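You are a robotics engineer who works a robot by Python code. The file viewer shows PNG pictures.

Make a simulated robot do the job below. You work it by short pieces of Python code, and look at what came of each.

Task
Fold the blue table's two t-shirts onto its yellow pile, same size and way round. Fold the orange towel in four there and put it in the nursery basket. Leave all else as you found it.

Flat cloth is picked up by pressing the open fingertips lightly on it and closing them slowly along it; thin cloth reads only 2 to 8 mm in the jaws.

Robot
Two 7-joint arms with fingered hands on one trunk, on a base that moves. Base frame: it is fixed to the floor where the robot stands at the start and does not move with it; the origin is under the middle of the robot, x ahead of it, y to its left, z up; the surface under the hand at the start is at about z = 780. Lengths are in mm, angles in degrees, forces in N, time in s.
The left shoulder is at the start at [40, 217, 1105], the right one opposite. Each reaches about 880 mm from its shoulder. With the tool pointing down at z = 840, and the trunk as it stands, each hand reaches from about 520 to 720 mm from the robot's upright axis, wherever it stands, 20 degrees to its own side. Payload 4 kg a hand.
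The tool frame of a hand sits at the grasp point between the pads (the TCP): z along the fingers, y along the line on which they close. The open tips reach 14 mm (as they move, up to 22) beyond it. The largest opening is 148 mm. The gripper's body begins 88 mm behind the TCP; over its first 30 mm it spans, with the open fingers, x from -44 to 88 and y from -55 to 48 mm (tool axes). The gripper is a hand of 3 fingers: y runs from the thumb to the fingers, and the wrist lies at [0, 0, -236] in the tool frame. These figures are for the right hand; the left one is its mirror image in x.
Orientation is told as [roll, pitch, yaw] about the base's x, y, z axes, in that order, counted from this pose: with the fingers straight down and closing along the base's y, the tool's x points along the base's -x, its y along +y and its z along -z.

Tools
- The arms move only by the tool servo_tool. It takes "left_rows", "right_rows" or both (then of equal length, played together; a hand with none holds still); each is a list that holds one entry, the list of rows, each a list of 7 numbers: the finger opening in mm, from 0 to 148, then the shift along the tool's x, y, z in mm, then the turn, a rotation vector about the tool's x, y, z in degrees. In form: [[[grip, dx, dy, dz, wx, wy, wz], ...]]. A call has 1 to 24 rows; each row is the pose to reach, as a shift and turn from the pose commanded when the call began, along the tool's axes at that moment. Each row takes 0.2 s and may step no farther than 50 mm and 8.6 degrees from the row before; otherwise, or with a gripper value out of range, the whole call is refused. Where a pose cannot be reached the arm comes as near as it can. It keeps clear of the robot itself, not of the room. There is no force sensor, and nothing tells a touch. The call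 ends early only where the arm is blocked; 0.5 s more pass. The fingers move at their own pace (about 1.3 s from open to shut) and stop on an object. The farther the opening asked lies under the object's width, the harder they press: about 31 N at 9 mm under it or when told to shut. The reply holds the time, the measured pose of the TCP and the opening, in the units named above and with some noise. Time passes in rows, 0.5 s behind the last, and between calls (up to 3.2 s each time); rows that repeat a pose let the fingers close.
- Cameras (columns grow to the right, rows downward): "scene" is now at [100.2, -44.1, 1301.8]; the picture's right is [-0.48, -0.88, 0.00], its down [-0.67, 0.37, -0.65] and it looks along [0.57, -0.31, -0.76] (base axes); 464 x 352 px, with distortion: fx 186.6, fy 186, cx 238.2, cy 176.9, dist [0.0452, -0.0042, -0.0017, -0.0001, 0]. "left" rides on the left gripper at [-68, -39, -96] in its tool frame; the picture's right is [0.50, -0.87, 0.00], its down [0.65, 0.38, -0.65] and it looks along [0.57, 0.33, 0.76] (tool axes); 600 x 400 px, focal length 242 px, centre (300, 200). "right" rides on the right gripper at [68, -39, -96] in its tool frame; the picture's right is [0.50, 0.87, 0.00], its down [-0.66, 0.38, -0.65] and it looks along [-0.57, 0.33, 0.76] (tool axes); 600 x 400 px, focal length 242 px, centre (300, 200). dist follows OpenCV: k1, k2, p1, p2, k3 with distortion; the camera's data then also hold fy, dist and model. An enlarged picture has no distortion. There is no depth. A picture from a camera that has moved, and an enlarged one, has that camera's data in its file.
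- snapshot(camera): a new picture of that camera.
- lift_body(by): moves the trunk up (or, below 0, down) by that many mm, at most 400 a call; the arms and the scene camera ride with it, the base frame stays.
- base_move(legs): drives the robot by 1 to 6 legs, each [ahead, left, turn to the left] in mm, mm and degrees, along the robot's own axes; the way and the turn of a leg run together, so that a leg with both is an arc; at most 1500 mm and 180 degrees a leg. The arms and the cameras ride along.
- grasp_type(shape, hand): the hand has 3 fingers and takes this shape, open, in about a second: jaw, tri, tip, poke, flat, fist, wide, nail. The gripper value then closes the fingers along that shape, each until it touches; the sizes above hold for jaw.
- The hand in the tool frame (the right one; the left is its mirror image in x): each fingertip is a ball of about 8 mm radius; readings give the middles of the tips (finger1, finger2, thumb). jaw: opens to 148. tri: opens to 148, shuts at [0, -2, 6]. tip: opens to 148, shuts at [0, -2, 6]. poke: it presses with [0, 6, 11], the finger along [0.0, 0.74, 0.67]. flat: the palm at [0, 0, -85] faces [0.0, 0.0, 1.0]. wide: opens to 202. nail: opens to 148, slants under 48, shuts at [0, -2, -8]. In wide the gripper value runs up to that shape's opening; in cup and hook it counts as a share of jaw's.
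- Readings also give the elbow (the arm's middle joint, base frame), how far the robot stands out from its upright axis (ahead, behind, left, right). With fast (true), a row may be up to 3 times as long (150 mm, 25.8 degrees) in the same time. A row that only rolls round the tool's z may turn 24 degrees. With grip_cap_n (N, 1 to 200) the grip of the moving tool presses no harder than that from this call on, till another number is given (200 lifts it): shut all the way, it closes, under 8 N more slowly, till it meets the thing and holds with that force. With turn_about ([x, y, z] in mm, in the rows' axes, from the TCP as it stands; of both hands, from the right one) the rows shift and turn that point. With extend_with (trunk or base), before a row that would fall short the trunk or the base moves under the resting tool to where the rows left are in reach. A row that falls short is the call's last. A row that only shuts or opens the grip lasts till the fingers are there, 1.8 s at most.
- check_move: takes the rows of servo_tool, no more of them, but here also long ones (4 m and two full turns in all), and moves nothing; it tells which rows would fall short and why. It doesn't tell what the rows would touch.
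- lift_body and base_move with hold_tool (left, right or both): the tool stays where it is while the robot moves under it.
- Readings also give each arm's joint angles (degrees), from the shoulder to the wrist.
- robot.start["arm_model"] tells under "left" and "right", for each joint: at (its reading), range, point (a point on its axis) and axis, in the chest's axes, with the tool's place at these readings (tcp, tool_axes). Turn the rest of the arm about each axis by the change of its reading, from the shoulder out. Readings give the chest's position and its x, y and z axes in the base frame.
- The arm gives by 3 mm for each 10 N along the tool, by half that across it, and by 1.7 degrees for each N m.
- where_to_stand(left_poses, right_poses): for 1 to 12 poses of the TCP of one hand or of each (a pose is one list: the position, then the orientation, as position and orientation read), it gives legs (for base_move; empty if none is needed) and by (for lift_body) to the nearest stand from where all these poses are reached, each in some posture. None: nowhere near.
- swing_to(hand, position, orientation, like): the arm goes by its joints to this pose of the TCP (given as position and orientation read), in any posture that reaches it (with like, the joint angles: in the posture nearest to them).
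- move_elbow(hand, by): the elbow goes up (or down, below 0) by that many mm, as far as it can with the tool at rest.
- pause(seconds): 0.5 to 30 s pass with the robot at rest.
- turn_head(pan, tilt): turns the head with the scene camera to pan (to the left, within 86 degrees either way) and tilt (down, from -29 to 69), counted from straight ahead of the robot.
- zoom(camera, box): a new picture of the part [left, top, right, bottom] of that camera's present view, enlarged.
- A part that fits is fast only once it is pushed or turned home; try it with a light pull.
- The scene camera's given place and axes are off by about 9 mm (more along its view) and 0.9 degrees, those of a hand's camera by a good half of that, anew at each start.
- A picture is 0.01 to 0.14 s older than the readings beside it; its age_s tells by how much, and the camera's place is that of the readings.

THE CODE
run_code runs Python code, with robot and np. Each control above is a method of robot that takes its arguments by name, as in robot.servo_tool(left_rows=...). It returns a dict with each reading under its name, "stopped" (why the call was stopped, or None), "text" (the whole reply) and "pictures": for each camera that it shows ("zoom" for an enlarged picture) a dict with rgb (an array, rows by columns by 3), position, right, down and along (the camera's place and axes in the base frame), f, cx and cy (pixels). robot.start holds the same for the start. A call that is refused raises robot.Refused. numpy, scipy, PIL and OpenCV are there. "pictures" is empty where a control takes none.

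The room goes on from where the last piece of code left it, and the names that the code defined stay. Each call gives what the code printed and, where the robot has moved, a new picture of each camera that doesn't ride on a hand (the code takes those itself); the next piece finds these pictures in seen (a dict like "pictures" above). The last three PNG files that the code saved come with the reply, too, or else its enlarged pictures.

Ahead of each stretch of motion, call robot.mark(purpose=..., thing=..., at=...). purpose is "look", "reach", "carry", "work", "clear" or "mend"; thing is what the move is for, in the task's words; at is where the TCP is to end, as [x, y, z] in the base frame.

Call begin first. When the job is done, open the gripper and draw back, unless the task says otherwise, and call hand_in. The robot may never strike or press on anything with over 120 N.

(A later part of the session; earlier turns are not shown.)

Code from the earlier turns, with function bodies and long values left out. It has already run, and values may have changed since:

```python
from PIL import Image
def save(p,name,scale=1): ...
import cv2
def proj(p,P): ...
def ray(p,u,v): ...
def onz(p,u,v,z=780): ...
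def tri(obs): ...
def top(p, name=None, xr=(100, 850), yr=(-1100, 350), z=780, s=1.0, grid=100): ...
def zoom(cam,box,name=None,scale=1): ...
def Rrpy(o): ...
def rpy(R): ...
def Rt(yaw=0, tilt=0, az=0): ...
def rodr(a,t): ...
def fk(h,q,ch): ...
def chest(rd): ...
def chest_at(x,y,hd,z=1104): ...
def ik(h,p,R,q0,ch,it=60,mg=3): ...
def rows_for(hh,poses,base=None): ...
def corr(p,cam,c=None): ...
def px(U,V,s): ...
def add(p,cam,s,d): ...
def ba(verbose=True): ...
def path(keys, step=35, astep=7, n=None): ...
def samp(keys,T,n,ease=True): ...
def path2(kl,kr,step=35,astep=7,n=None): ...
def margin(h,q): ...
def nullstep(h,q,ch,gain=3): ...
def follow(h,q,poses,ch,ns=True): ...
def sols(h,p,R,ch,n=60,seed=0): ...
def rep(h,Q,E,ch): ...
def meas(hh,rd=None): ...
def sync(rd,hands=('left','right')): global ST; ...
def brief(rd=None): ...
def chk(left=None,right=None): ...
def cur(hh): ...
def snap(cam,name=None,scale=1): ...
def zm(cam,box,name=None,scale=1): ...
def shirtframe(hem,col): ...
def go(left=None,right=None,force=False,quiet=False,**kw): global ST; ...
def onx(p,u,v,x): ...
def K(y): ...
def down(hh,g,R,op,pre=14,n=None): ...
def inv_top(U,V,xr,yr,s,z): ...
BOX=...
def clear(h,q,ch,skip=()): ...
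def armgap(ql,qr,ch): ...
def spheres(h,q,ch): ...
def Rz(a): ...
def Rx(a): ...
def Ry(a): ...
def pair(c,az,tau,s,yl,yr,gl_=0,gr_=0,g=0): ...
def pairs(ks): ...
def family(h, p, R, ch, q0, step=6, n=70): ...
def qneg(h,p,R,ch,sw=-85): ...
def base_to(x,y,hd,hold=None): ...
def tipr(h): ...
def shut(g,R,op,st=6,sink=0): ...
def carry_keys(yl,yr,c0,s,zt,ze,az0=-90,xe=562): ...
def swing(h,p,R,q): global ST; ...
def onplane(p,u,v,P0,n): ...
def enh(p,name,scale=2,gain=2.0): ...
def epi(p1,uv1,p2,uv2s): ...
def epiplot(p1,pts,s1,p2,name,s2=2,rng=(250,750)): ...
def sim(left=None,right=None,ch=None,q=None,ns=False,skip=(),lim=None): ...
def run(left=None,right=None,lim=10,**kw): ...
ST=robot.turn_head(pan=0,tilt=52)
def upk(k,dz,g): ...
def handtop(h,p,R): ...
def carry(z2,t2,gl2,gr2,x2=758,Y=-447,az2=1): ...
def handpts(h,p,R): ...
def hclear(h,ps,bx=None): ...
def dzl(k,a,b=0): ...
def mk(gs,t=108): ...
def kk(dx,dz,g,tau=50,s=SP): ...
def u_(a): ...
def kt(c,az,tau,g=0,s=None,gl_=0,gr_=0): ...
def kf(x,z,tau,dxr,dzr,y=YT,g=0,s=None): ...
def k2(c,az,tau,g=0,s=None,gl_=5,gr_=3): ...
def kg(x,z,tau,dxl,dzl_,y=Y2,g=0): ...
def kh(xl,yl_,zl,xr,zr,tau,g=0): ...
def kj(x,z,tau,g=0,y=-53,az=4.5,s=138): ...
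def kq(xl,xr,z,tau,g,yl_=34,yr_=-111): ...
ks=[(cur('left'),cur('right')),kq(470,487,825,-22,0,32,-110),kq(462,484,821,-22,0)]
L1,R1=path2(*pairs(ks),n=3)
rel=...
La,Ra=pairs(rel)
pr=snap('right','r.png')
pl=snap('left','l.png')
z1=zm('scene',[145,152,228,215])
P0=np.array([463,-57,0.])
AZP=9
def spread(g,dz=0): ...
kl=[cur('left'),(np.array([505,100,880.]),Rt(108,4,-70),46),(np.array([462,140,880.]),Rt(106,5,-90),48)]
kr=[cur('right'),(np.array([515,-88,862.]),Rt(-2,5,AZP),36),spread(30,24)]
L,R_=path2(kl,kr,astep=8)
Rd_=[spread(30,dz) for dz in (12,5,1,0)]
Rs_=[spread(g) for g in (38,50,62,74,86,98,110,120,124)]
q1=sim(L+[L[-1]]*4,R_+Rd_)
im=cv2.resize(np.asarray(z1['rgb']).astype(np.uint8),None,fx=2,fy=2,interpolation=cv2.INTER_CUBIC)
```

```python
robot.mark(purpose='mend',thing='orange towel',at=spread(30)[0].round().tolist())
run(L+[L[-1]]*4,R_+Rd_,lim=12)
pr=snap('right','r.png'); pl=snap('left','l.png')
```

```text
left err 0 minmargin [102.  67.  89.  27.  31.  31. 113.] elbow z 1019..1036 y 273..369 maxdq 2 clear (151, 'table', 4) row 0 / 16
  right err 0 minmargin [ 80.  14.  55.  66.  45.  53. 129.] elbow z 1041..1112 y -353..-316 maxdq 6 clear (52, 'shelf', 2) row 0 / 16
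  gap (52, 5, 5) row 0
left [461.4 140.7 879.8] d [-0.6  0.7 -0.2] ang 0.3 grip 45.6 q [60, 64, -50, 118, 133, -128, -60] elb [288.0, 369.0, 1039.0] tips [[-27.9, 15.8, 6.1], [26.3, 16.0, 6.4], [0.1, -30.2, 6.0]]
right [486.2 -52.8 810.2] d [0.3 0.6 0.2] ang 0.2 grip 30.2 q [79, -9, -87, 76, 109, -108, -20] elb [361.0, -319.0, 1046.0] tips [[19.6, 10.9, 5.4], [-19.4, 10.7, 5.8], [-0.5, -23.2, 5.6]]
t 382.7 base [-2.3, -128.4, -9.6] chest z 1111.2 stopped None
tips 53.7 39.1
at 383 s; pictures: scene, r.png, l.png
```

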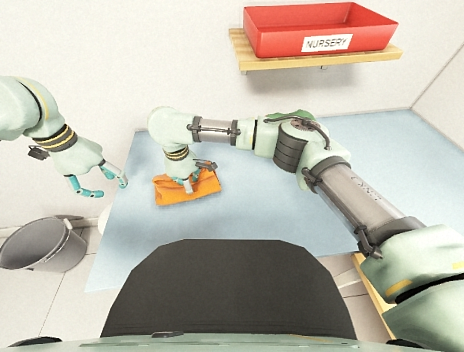

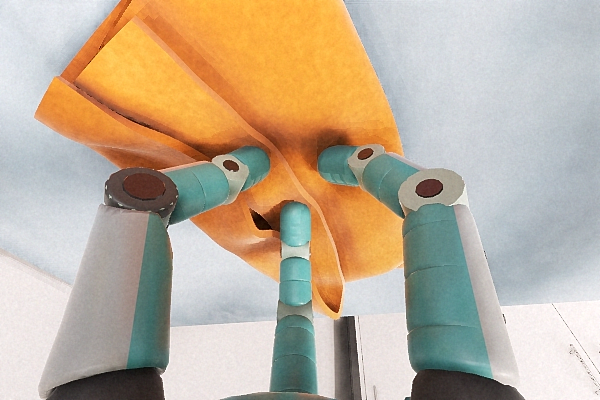

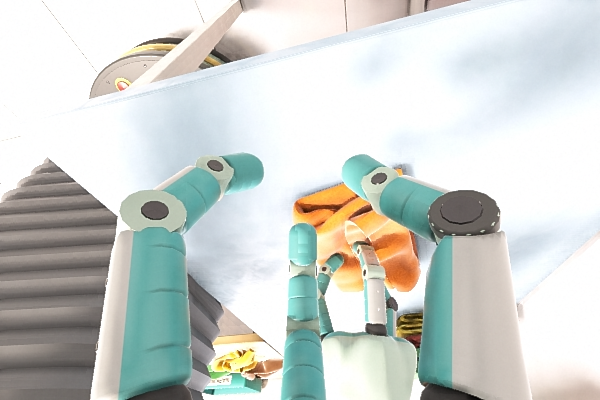

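```python
Rs_=[spread(g,-1) for g in (38,48,58,68,78,88,98,108,118,124)]
run(None,Rs_,lim=12)
pr=snap('right','r.png'); pl=snap('left','l.png'); z1=zm('scene',[140,140,240,220],'a.png',2)
```

```text
right err 0 minmargin [ 91.   8.  60.  55.  56.  56. 139.] elbow z 1044..1048 y -313..-278 maxdq 2 clear (91, 'table', 4) row 0 / 10
  gap (102, 5, 4) row 0
left [461.5 140.7 879.7] d [-0.5  0.7 -0.3] ang 0.3 grip 45.6 q [60, 65, -50, 118, 133, -128, -59] elb [288.0, 369.0, 1040.0] tips [[-27.9, 15.8, 6.1], [26.3, 16.0, 6.4], [0.1, -30.2, 6.0]]
right [533.  -45.5 810.2] d [ 0.7  0.5 -1.5] ang 0.3 grip 122.6 q [79, -15, -84, 58, 107, -108, -33] elb [357.0, -282.0, 1048.0] tips [[61.6, 35.3, 5.6], [-60.0, 35.2, 6.2], [0.3, -69.2, 5.5]]
t 385.4 base [-2.3, -128.4, -9.6] chest z 1111.2 stopped None
tips 53.7 121.1
at 385 s; pictures: scene, r.png, l.png, a.png
```

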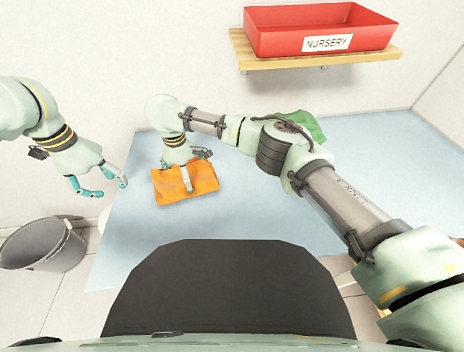

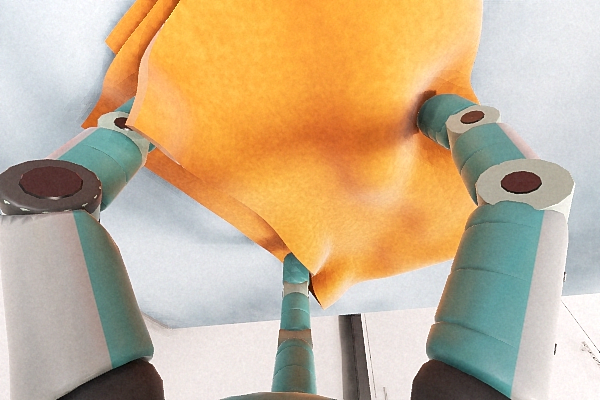

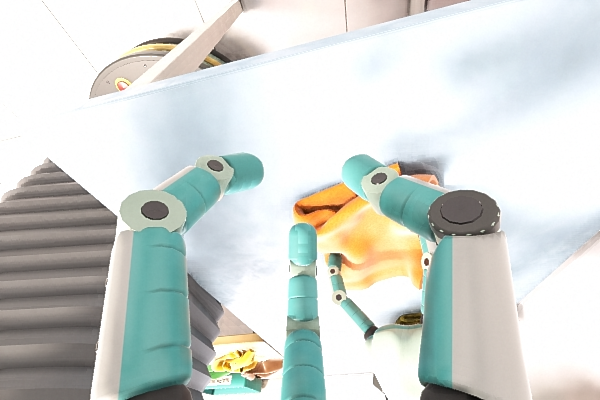

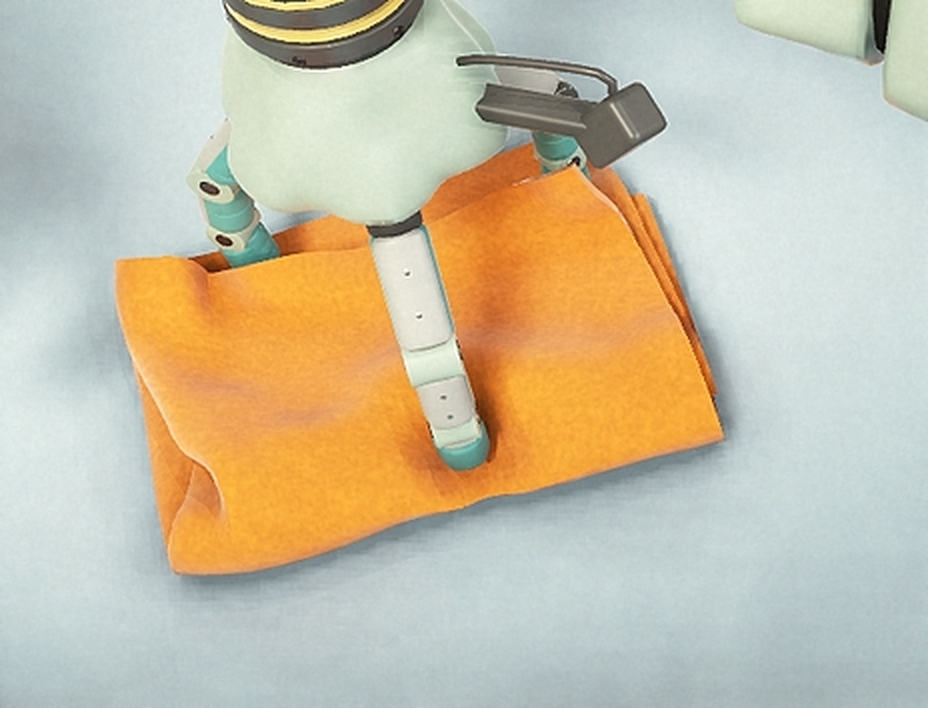

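```python
out=[spread(136,-1),spread(146,0)]
p_,R,_=out[-1]
out+=[(p_+10*u_(AZP)+[0,0,6],R,146),(p_+19*u_(AZP)+[0,0,18],R,146),(p_+20*u_(AZP)+[0,0,40],R,140)]
kr=[out[-1],(np.array([535,-85,885.]),Rt(58,3,0),96),(np.array([478,-165,872.]),Rt(84,3,90),50)]
kl=[cur('left'),(np.array([457,110,877.]),Rt(106,4,-90),48),(np.array([448,62,870.]),Rt(106,3,-90),50)]
La,Ra=path2(kl,kr,astep=7.8)
robot.mark(purpose='clear',thing='orange towel',at=[478,-165,872])
run([cur('left')]*len(out)+La,out+Ra,lim=12)
pr=snap('right','r.png'); pl=snap('left','l.png'); z1=zm('scene',[140,140,240,220],'a.png',2)
```

```text
left err 0 minmargin [104.  76.  88.  22.  31.  33. 113.] elbow z 1028..1036 y 321..370 maxdq 3 clear (152, 'table', 4) row 11 / 12
  right err 0 minmargin [ 82.   3.  60.  40.  41.  48. 107.] elbow z 1049..1104 y -427..-246 maxdq 8 clear (60, 'shelf', 0) row 11 / 12
  gap (101, 5, 4) row 0
left [447.1  62.4 869.4] d [-0.9  0.4 -0.6] ang 0.4 grip 47.5 q [66, 54, -58, 123, 132, -131, -42] elb [338.0, 321.0, 1029.0] tips [[-29.3, 17.3, 7.1], [28.0, 15.4, 6.3], [0.5, -32.3, 5.9]]
right [ 477.4 -165.   870.8] d [-0.6  0.  -1.2] ang 0.4 grip 51.9 q [80, 8, -76, 90, 124, -124, -60] elb [354.0, -426.0, 1053.0] tips [[22.9, 13.3, 4.7], [-23.1, 12.8, 4.7], [0.7, -35.3, 4.9]]
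t 388.5 base [-2.3, -128.4, -9.6] chest z 1110.0 stopped None
tips 56.8 51.0
at 388 s; pictures: scene, r.png, l.png, a.png
```

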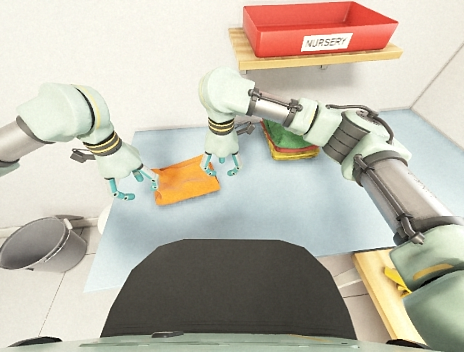

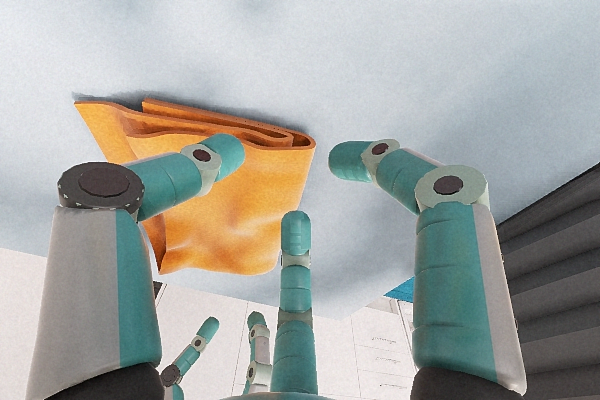

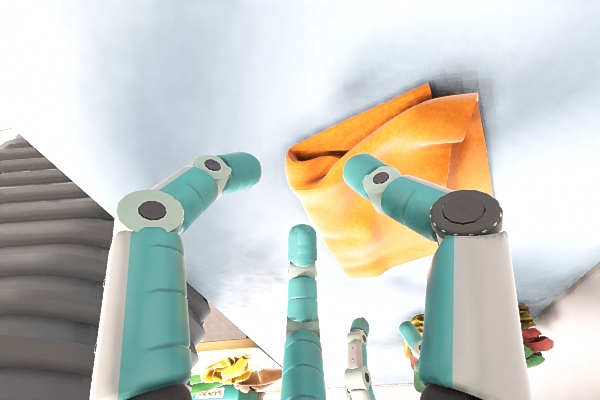

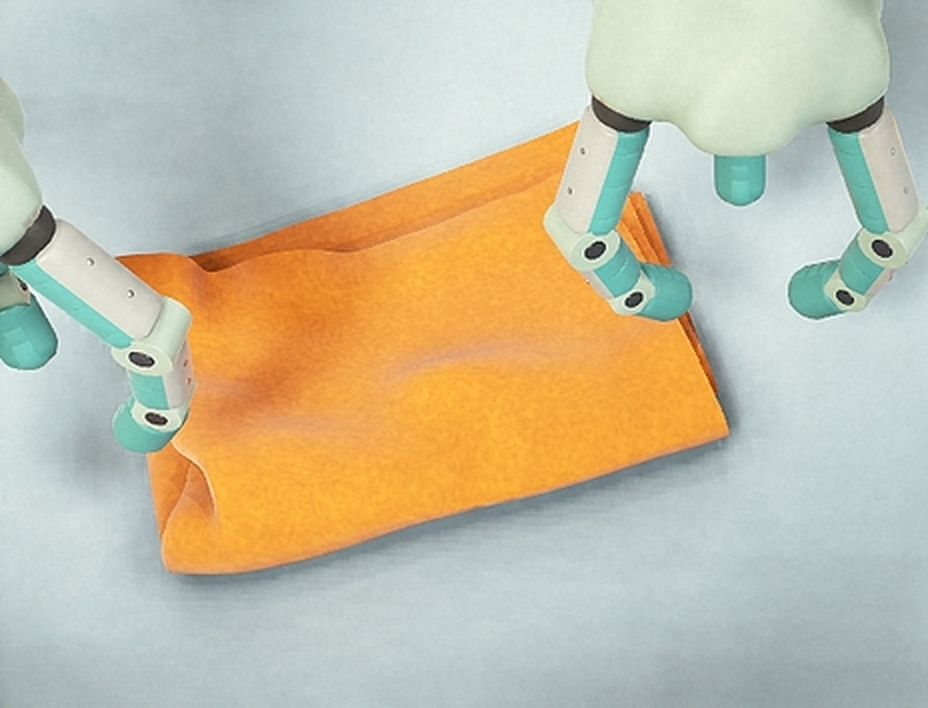

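```python
b=zm('right',[60,60,330,240],'r.png',1.6); a=zm('left',[275,60,505,285],'l.png',1.5)
top(z1,'b.png',xr=(400,660),yr=(-190,100),z=795,s=3.1,grid=50)
print('right side: L3',onz(pr,75,101,785).round(),'L1/2',onz(pr,143,100,787).round(),'L4',onz(pr,126,137,803).round(),'inner fold',onz(pr,293,137,792).round(),'outer fold',onz(pr,316,143,790).round())
print('left side: bottom',onz(pl,429,83,788).round(),'top',[onz(pl,477,94,z).round() for z in (795,805)],'fold',onz(pl,286,156,792).round())
```

```text
right side: L3 [ 633. -107.  785.] L1/2 [ 585. -130.  787.] L4 [ 590. -105.  803.] inner fold [ 476. -151.  792.] outer fold [ 456. -153.  790.]
left side: bottom [540.  73. 788.] top [array([569.,  61., 795.]), array([563.,  66., 805.])] fold [432.  44. 792.]
at 388 s; pictures: r.png, l.png, b.png
```

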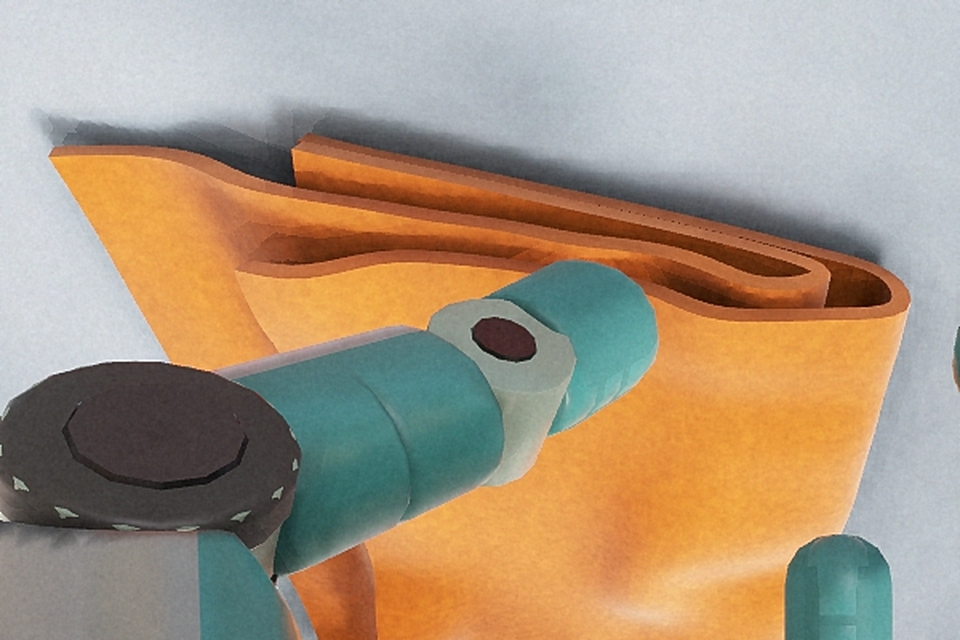

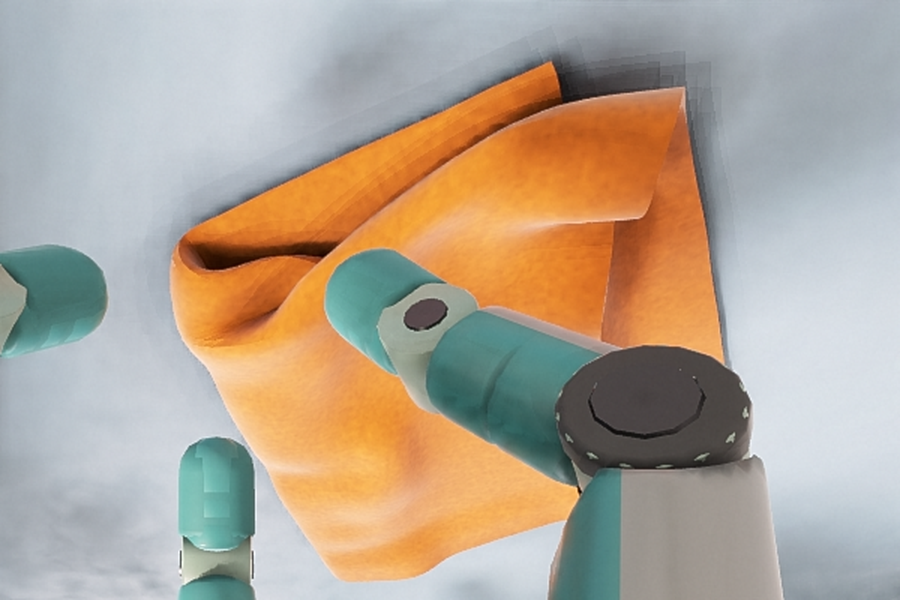

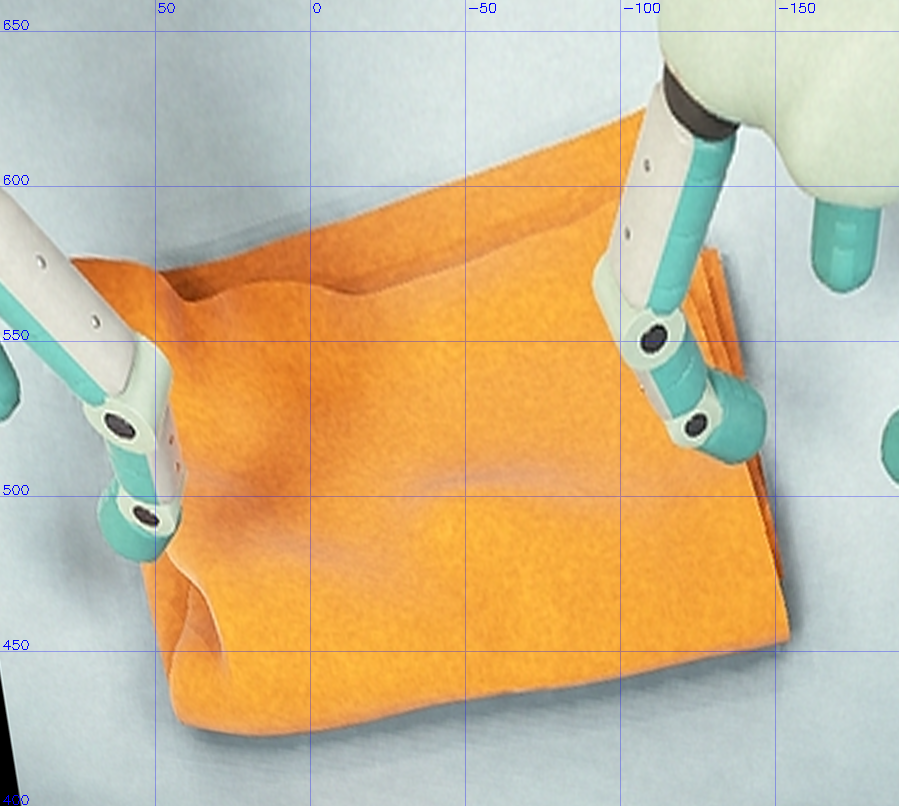

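```python
SP3=141; AZ3=10; C3=np.array([442,-54.5,801.])
def k3(c,az,tau,g=0,gl_=2,gr_=2,s=None): return pair(c,az,tau,s or SP3,90,90,gl_,gr_,g=g)
kp=k3(C3,AZ3,10,40); print(kp[0][0],kp[1][0])
kl=[cur('left'),upk(kp[0],42,40),upk(kp[0],24,40)]; kr=[cur('right'),upk(kp[1],42,40),upk(kp[1],24,40)]
L,R_=path2(kl,kr,step=25); q1=sim(L,R_); print(len(L),q1)
q2=sim([kp[0]]*2,[kp[1]]*2,q=q1); print(chk(L+[kp[0]],R_+[kp[1]]))
chH=(chest(ST)[0]+[0,0,220],chest(ST)[1])
YB=-422
ksA=[k3(C3+[0,0,216],AZ3,10),k3((455,-100,1150),6,25,0,6,2),k3((500,-220,1290),2,45,0,12,0),k3((610,-350,1335),0,56,0,20,-4),k3((700,-410,1325),0,60,0,24,-6),k3((742,YB,1300),0,60,0,25,-6)]
LA,RA_=path2(*pairs(ksA)); print(len(LA))
for ns in (False,True):
    qA=sim(LA,RA_,ch=chH,q=q2,ns=ns); print(qA)
ksB=[ksA[-1],k3((742,YB,1278),0,58,0,25,-6),k3((705,YB,1245),0,48,0,24,-5),k3((660,YB,1205),0,34,0,23,-4),k3((626,YB,1174),0,24,0,22,-4)]
LB,RB_=path2(*pairs(ksB),step=20)
for ns in (False,True): print(sim(LB,RB_,ch=chH,q=qA,ns=ns,skip=('basket','shelf')))
BXB={'front':([577,-590,1118],[588,-275,1172]),'back':([770,-590,1118],[782,-275,1172]),'leftw':([577,-288,1118],[782,-275,1172]),'rightw':([577,-590,1118],[782,-575,1172]),'floor':([575,-635,1100],[830,-231,1123]),'wall':BOX['wall']}
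print(hclear('left',LA+LB,BXB),hclear('right',RA_+RB_,BXB))
```

```text
[429.75780347  14.92894659 801.        ] [ 454.24219653 -123.92894659  801.        ]
  left err 0 minmargin [103.  69.  82.  11.  34.  30. 133.] elbow z 985..1024 y 284..309 maxdq 6 clear (105, 'table', 4) row 3 / 4
  right err 0 minmargin [ 91.  28.  71.  43.  43.  40. 104.] elbow z 995..1049 y -415..-402 maxdq 6 clear (83, 'shelf', 0) row 0 / 4
  gap (41, 5, 5) row 2
4 {'left': array([  60.,   46.,  -64.,  132.,  116., -134.,  -34.]), 'right': array([  70.,    5.,  -76.,  100.,  106., -123.,  -68.])}
  left err 0 minmargin [115.  68.  85.  13.  53.  31. 135.] elbow z 963..963 y 283..283 maxdq 0 clear (81, 'table', 4) row 0 / 2
  right err 0 minmargin [103.  28.  71.  45.  62.  42. 102.] elbow z 975..975 y -401..-401 maxdq 0 clear (81, 'table', 4) row 0 / 2
  gap (41, 5, 5) row 0
every row is in reach
22
  left err 0 minmargin [76. 16. 78.  5. 40. 14. 60.] elbow z 1192..1365 y -40..282 maxdq 16 clear (50, 'wall', 6) row 21 / 22
  right err 0 minmargin [78. 29. 71. 19. 53. 35. 38.] elbow z 1205..1353 y -577..-407 maxdq 8 clear (51, 'wall', 6) row 21 / 22
  gap (41, 5, 5) row 0
{'left': array([  81.,   -7.,  -50.,   58.,   44.,  -75., -112.]), 'right': array([  76.,   25.,  -41.,   72.,   57.,  -83., -134.])}
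  left err 0 minmargin [66. 23. 60.  5. 46. 31. 77.] elbow z 1197..1419 y -7..283 maxdq 9 clear (50, 'wall', 6) row 21 / 22
  right err 0 minmargin [63. 29. 64. 19. 58. 43. 49.] elbow z 1211..1424 y -609..-409 maxdq 8 clear (51, 'wall', 6) row 21 / 22
  gap (41, 5, 5) row 0
{'left': array([ 97.,  -0., -87.,  58.,  62., -60., -95.]), 'right': array([  92.,   33.,  -76.,   72.,   67.,  -66., -123.])}
  left err 0 minmargin [74. 22. 60. 55. 68. 84. 76.] elbow z 1346..1369 y -10..-3 maxdq 5 clear (50, 'wall', 6) row 0 / 10
  right err 0 minmargin [77. 56. 63. 68. 61. 69. 48.] elbow z 1342..1350 y -585..-568 maxdq 5 clear (51, 'wall', 6) row 0 / 10
  gap (54, 5, 5) row 7
{'left': array([ 92.,  -0., -85.,  63.,  96., -80., -86.]), 'right': array([  93.,   37.,  -84.,   75.,  103.,  -95., -121.])}
  left err 0 minmargin [75. 22. 60. 55. 68. 84. 76.] elbow z 1345..1363 y -10..-3 maxdq 6 clear (50, 'wall', 6) row 0 / 10
  right err 0 minmargin [77. 56. 66. 68. 63. 61. 48.] elbow z 1324..1353 y -583..-569 maxdq 5 clear (51, 'wall', 6) row 0 / 10
  gap (54, 5, 5) row 7
{'left': array([ 92.,  -0., -85.,  63.,  96., -80., -86.]), 'right': array([  87.,   36.,  -73.,   75.,  101., -103., -119.])}
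{'front': (-1, 31, 8), 'leftw': (0, 31, 8), 'floor': (34, 31, 10)} {'front': (7, 31, 8), 'rightw': (36, 31, 2), 'floor': (37, 31, 10)}
at 388 s; pictures: scene
```

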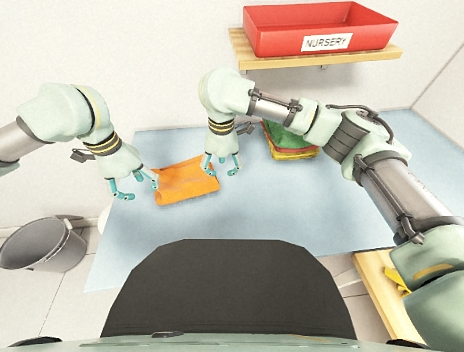

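```python
kl=[cur('left'),upk(kp[0],40,40),upk(kp[0],16,40)]; kr=[cur('right'),upk(kp[1],40,40),upk(kp[1],16,40)]
L,R_=path2(kl,kr,step=22)
L+=[upk(kp[0],dz,40) for dz in (7,2,0)]; R_+=[upk(kp[1],dz,40) for dz in (7,2,0)]
robot.mark(purpose='reach',thing='orange towel',at=C3.round().tolist())
run(L,R_,lim=12)
a=zm('left',[200,90,420,290],'l.png',1.5); b=zm('right',[180,90,400,290],'r.png',1.5); z1=zm('scene',[135,155,245,235],'a.png',2)
```

```text
left err 0 minmargin [104.  68.  83.  12.  33.  30. 132.] elbow z 963..1024 y 283..311 maxdq 5 clear (81, 'table', 4) row 7 / 8
  right err 0 minmargin [ 91.  28.  71.  44.  43.  40. 102.] elbow z 975..1048 y -416..-401 maxdq 5 clear (79, 'shelf', 0) row 0 / 8
  gap (41, 5, 5) row 3
left [430.   14.7 802.5] d [ 0.2 -0.2  1.5] ang 0.5 grip 40.1 q [56, 46, -63, 132, 111, -133, -36] elb [344.0, 283.0, 966.9] tips [[-23.8, 14.0, 6.4], [23.9, 14.3, 5.0], [0.6, -26.5, 6.3]]
right [ 454.3 -124.1  800.7] d [ 0.1 -0.2 -0.3] ang 0.4 grip 39.7 q [68, 5, -77, 100, 102, -123, -69] elb [338.0, -403.0, 977.0] tips [[24.1, 13.8, 6.0], [-24.1, 13.4, 5.2], [0.3, -28.8, 6.3]]
t 390.7 base [-2.2, -128.4, -9.6] chest z 1109.6 stopped None
tips 47.3 48.6
at 391 s; pictures: scene, l.png, r.png, a.png
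```

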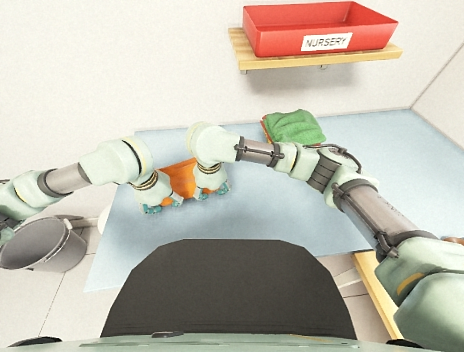

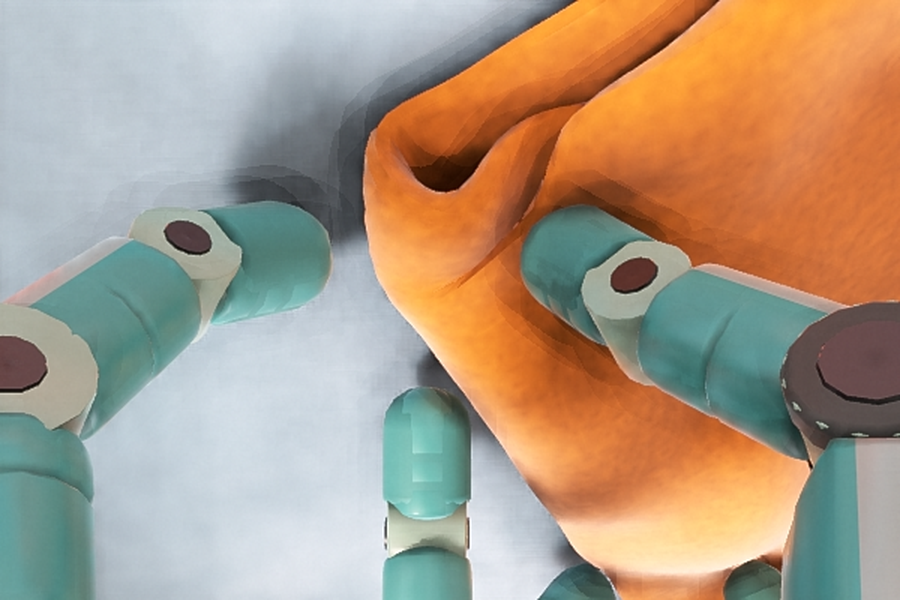

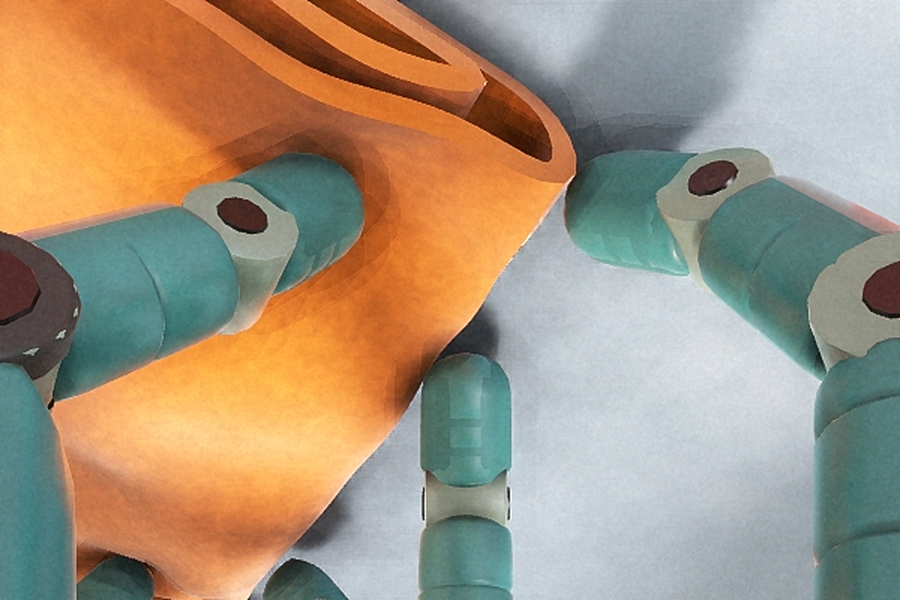

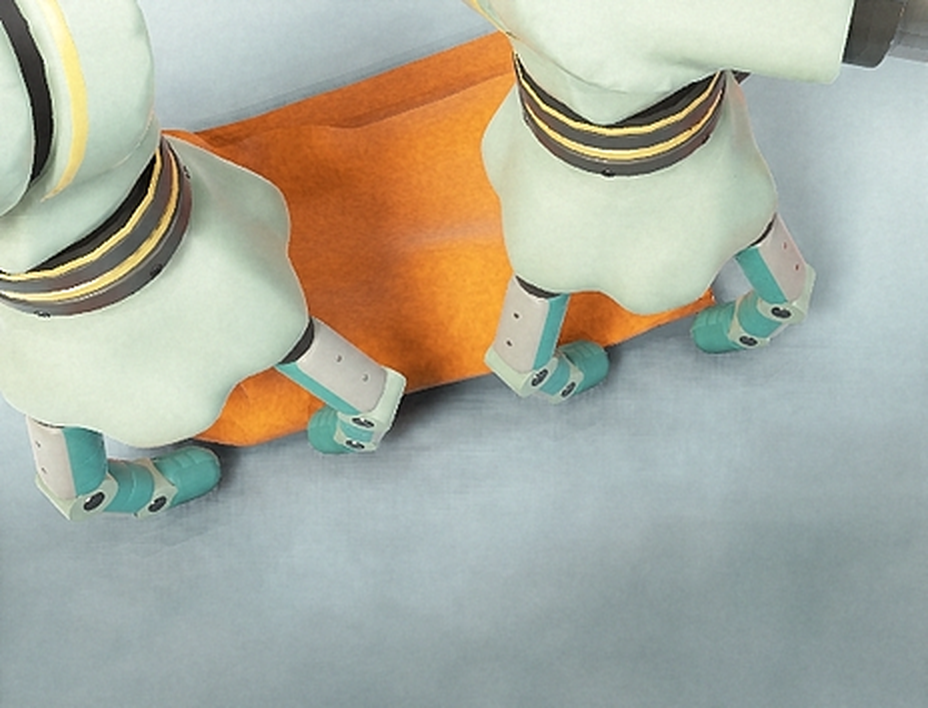

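```python
def shut2(k,op,adv,sink):
    rows=shut(k[0],k[1],op,st=5,sink=sink); n=len(rows)
    return [(p_+adv*min(1,(i+1)/(n-2))*u_(AZ3),R,g) for i,(p_,R,g) in enumerate(rows)]
run(shut2(kp[0],40,4,3),shut2(kp[1],40,2,4),lim=12)
a=zm('left',[200,90,420,290],'l.png',1.5); b=zm('right',[180,90,400,290],'r.png',1.5)
```

```text
left err 0 minmargin [115.  68.  85.  13.  53.  31. 134.] elbow z 961..963 y 283..283 maxdq 0 clear (78, 'table', 4) row 6 / 9
  right err 0 minmargin [103.  28.  71.  45.  62.  42. 101.] elbow z 972..975 y -401..-400 maxdq 0 clear (77, 'table', 4) row 6 / 9
  gap (41, 5, 5) row 0
left [433.   14.9 800.4] d [-0.7 -0.7  2.4] ang 0.3 grip 17.4 q [55, 46, -62, 132, 110, -133, -38] elb [343.0, 283.0, 965.0] tips [[-3.5, 3.2, -0.2], [7.5, 3.0, 0.8], [0.3, -8.2, 0.3]]
right [ 456.3 -123.5  798.4] d [0.1 0.1 1.4] ang 0.4 grip 20.8 q [67, 4, -76, 99, 102, -122, -70] elb [337.0, -402.0, 974.0] tips [[8.1, 4.1, 1.4], [-9.2, 5.2, 2.1], [0.6, -11.1, 2.2]]
t 393.9 base [-2.3, -128.4, -9.6] chest z 1109.6 stopped None
tips 12.1 17.8
at 394 s; pictures: scene, l.png, r.png
```

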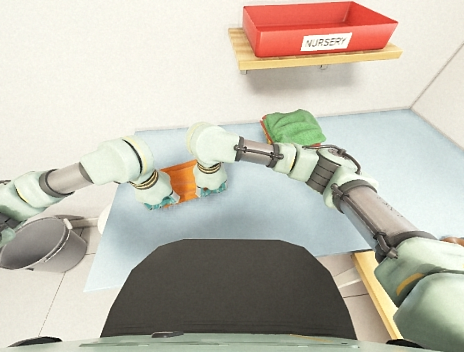

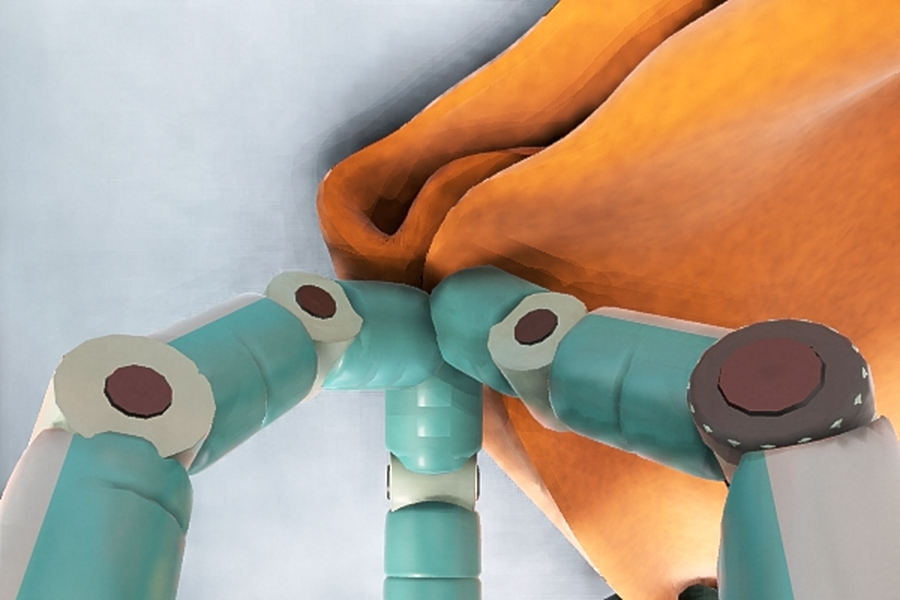

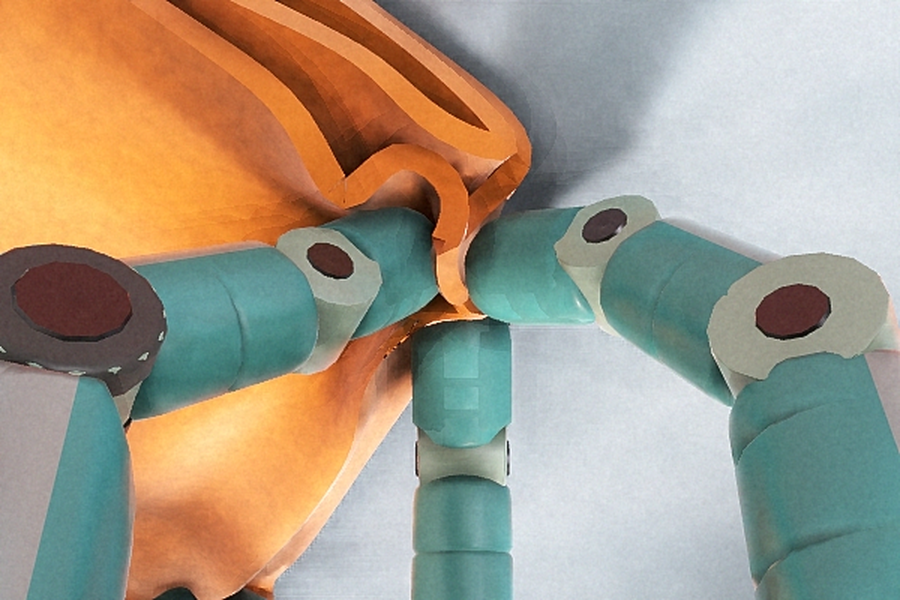

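```python
def scoop(g,t,pxy,dz=0):
    r=8.2+0.5*max(g,10); z=790+6*np.cos(np.radians(t))+0.5*r*np.sin(np.radians(t))+dz
    return (np.array([pxy[0],pxy[1],z]),k3(C3,AZ3,t,gl_=0)[0][1],g)
c=cur('left'); pxy=np.array([434,13.])
Lr=[(c[0]+[0,0,10],c[1],4),scoop(24,13,pxy,19),scoop(46,15,pxy,19),scoop(52,15,pxy,17)]
test=[scoop(52,15,pxy),scoop(30,21,pxy),scoop(0,27,pxy)]
print(sim(Lr+test,None)); print(chk(Lr+test,None))
robot.mark(purpose='mend',thing='orange towel',at=[434,13,799])
run(Lr,None,lim=12)
a=zm('left',[200,90,420,290],'l.png',1.5); z1=zm('scene',[135,155,245,235],'a.png',2)
```

```text
left err 0 minmargin [109.  66.  73.   4.  50.  20. 135.] elbow z 956..983 y 268..283 maxdq 6 clear (68, 'table', 4) row 6 / 7
  gap (33, 5, 5) row 4
{'left': array([  56.,   43.,  -74.,  140.,   98., -144.,  -21.]), 'right': array([  67.,    4.,  -76.,   99.,  102., -122.,  -70.])}
every row is in reach
  left err 0 minmargin [109.  67.  79.  10.  50.  27. 135.] elbow z 970..983 y 274..283 maxdq 6 clear (88, 'table', 4) row 0 / 4
  gap (34, 5, 5) row 1
left [433.3  13.1 817.3] d [-0.7  0.1  0.1] ang 0.1 grip 52.1 q [61, 45, -68, 135, 112, -137, -28] elb [359.0, 275.0, 986.0] tips [[-28.9, 16.9, 6.7], [29.1, 17.0, 5.6], [0.3, -33.7, 6.0]]
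right [ 456.5 -123.5  798.3] d [0.3 0.1 1.3] ang 0.4 grip 20.8 q [67, 4, -77, 100, 102, -122, -70] elb [337.0, -402.0, 975.0] tips [[8.1, 4.1, 1.4], [-9.2, 5.2, 2.1], [0.6, -11.1, 2.2]]
t 395.2 base [-2.2, -128.4, -9.6] chest z 1109.4 stopped None
tips 58.2 17.8
at 395 s; pictures: scene, l.png, a.png
```

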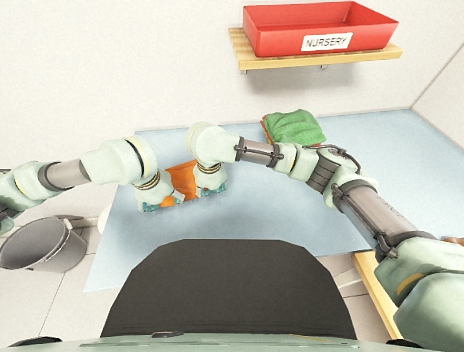

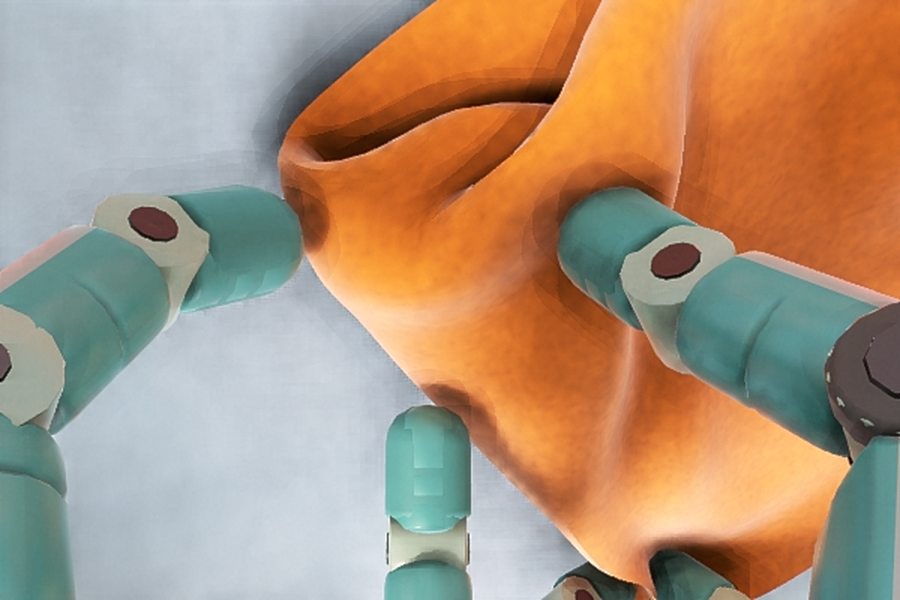

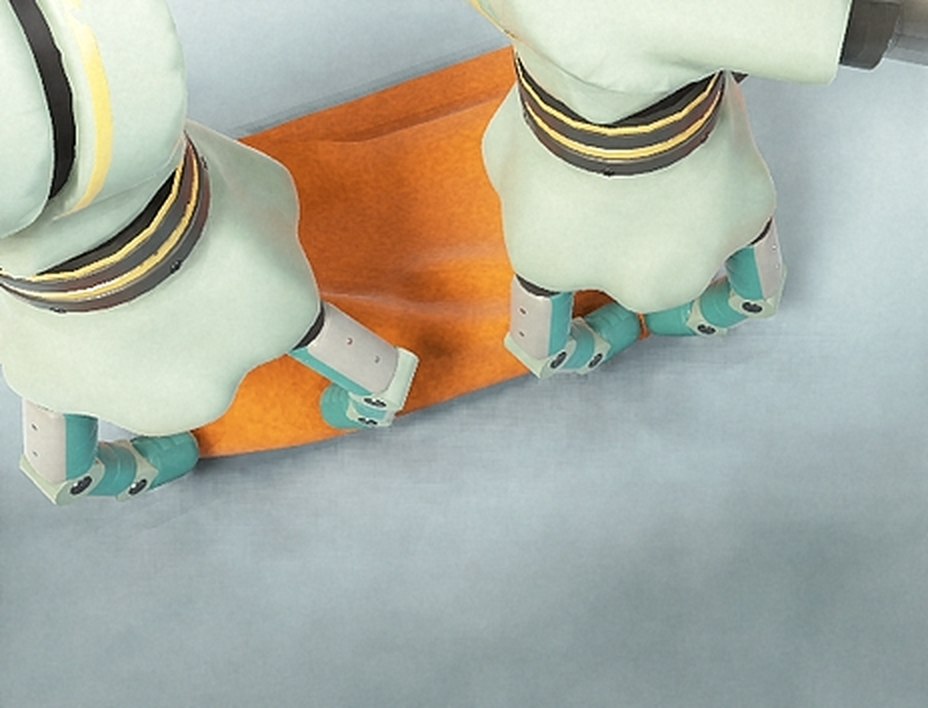

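```python
F=[onz(a,u/1.5,v/1.5,792) for u,v in ((280,160),(310,260),(420,385),(560,540))]; print([f.round() for f in F],[onz(z1,u/2,v/2,787).round() for u,v in ((210,458),(290,448),(440,402))])
n=u_(AZ3); sF=min(f@n for f in F[:3]); print(sF, pxy@n[:2])
# near tips lie r/2*cos(t)-6*sin(t) behind the TCP; keep them 9 mm outside the fold
back=0.5*34.2*np.cos(np.radians(15))-6*np.sin(np.radians(15))
pxy=pxy+(sF-9+back-pxy@n[:2])*n[:2]; print(pxy)
Lr=[scoop(52,15,pxy,dz) for dz in (9,3,0)]
gs=[47,42,37,32,27,22,17,12,6,0,0]
for i,g in enumerate(gs):
    f=min(1,(i+1)/9); Lr.append(scoop(g,15+12*f,pxy+5*f*n[:2],-2*f))
run(Lr,None,lim=12)
a=zm('left',[200,90,420,290],'l.png',1.5); z1=zm('scene',[135,155,245,235],'a.png',2)
```

```text
[array([424.,  43., 792.]), array([420.,  23., 792.]), array([429., -16., 792.]), array([444., -87., 792.])] [array([421.,  32., 787.]), array([420.,   4., 787.]), array([431., -49., 787.])]
417.863406560282 429.66399111696836
[428.2524973  11.9865602]
  left err 0 minmargin [110.  66.  73.   4.  54.  20. 143.] elbow z 955..977 y 268..274 maxdq 1 clear (66, 'table', 4) row 11 / 14
  gap (34, 5, 5) row 0
left [432.9  12.1 798.2] d [-0.3 -0.8  1.9] ang 0.3 grip 23.1 q [56, 43, -74, 141, 98, -145, -19] elb [350.0, 267.0, 958.0] tips [[-8.6, 5.0, 1.1], [8.1, 3.0, 1.0], [0.0, -16.3, 3.9]]
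right [ 456.3 -123.3  798.4] d [0.1 0.3 1.4] ang 0.4 grip 20.8 q [67, 4, -76, 99, 101, -122, -70] elb [337.0, -402.0, 975.0] tips [[8.1, 4.1, 1.4], [-9.2, 5.2, 2.1], [0.6, -11.1, 2.2]]
t 398.5 base [-2.3, -128.4, -9.6] chest z 1110.3 stopped None
tips 20.4 17.8
at 399 s; pictures: scene, l.png, a.png
```

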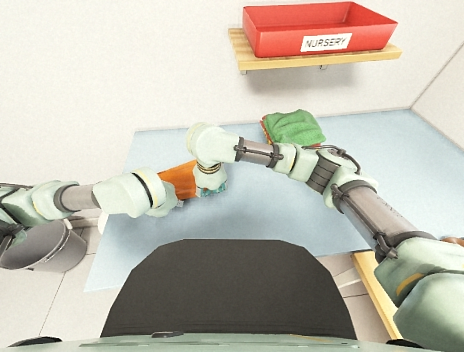

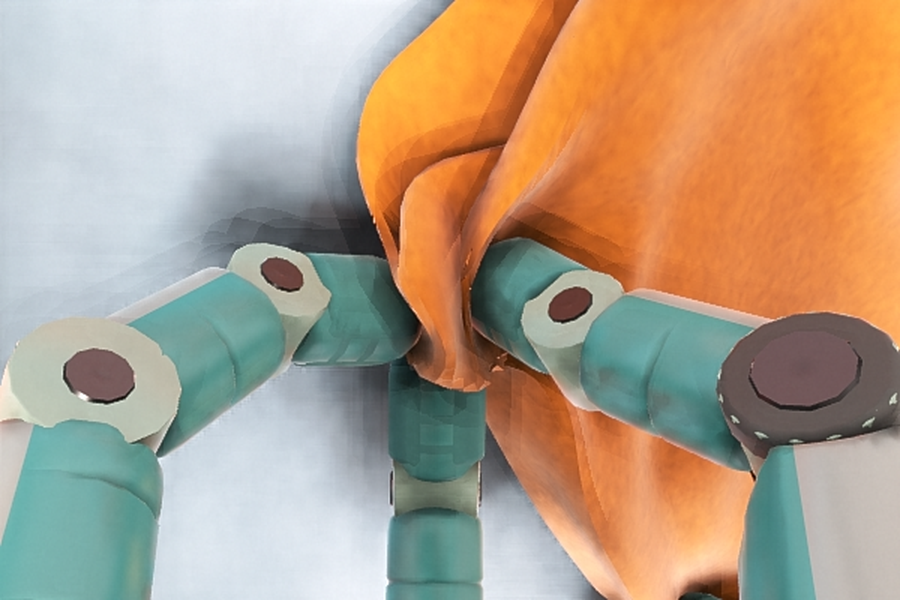

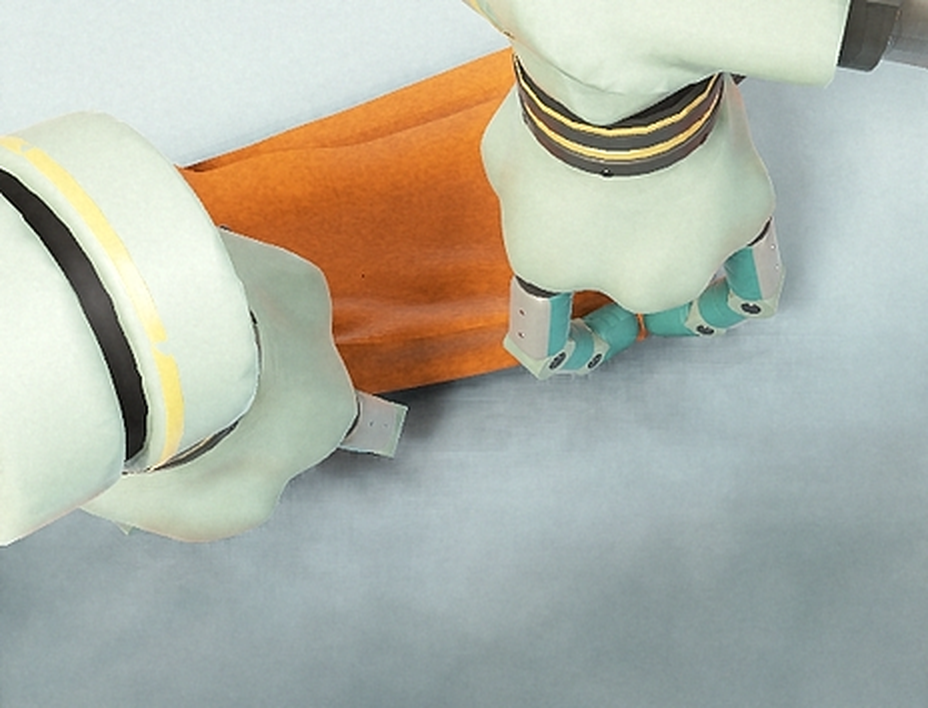

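```python
robot.mark(purpose='carry',thing='orange towel',at=[626,-422,1176])
rd=robot.lift_body(by=218); sync(rd); brief(); print(rd['trunk travel left (down, up)'],tipr('left'),tipr('right'))
pr=snap('right','r.png'); pl=snap('left','l.png'); p=snap('scene','s.png',2)
```

```text
left [ 434.    13.2 1012.3] d [0. 0. 0.] ang 0.0 grip 22.9 q [55, 43, -73, 141, 98, -145, -20] elb [347.0, 268.0, 1171.0] tips [[-8.4, 3.3, -0.2], [7.9, 2.3, 0.6], [-0.5, -14.6, 4.4]]
right [ 456.9 -123.2 1012.4] d [0. 0. 0.] ang 0.0 grip 20.6 q [66, 4, -76, 99, 101, -123, -70] elb [336.0, -401.0, 1189.0] tips [[8.1, 4.1, 1.4], [-9.2, 5.2, 2.1], [0.6, -11.1, 2.2]]
t 401.9 base [-2.3, -128.4, -9.6] chest z 1327.9 stopped None
[-499.0, 7.0] 18.6 17.8
at 402 s; pictures: scene, r.png, l.png, s.png
```

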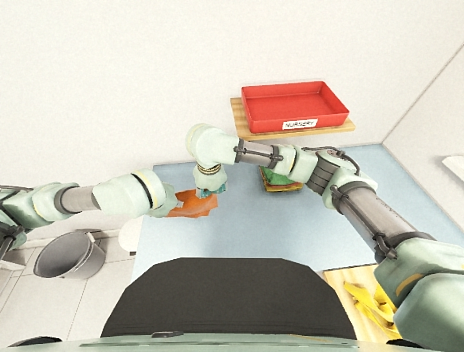

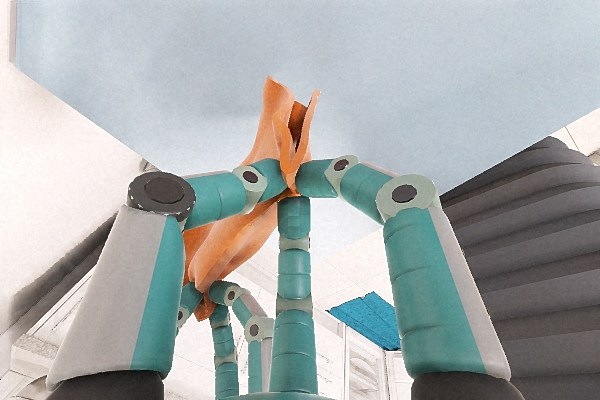

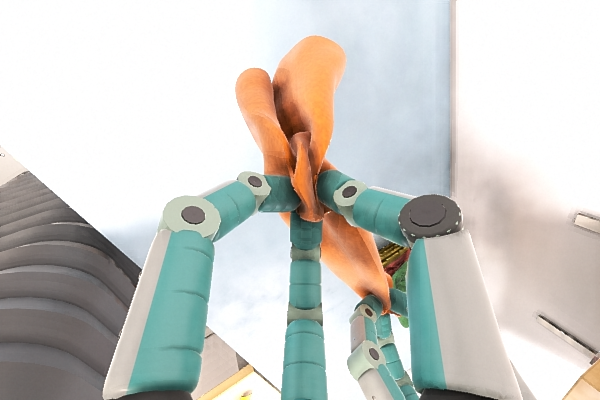

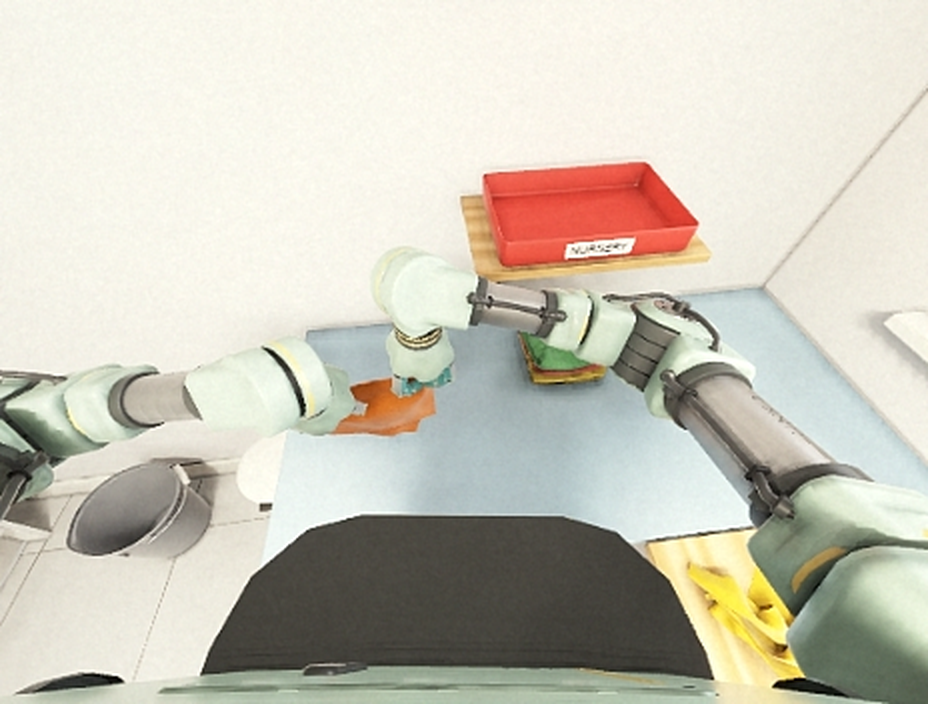

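```python
zb_=zm('scene',[232,70,362,145],'a.png',2); z1=zm('scene',[150,175,230,230],'b.png',2); b=zm('right',[230,55,360,210],'r.png',1.6)
print(np.asarray(zb_['rgb']).shape)
print('rim',[onz(p,u/2,v/2,1171).round() for u,v in ((484,174),(648,162),(698,224),(500,240))])
print('floor back',[onz(p,u/2,v/2,1123).round() for u,v in ((492,196),(640,184))])
```

```text
(354, 464, 3)
rim [array([ 788., -280., 1171.]), array([ 781., -595., 1171.]), array([ 576., -585., 1171.]), array([ 586., -269., 1171.])]
floor back [array([ 796., -298., 1123.]), array([ 791., -602., 1123.])]
at 402 s; pictures: a.png, b.png, r.png
```

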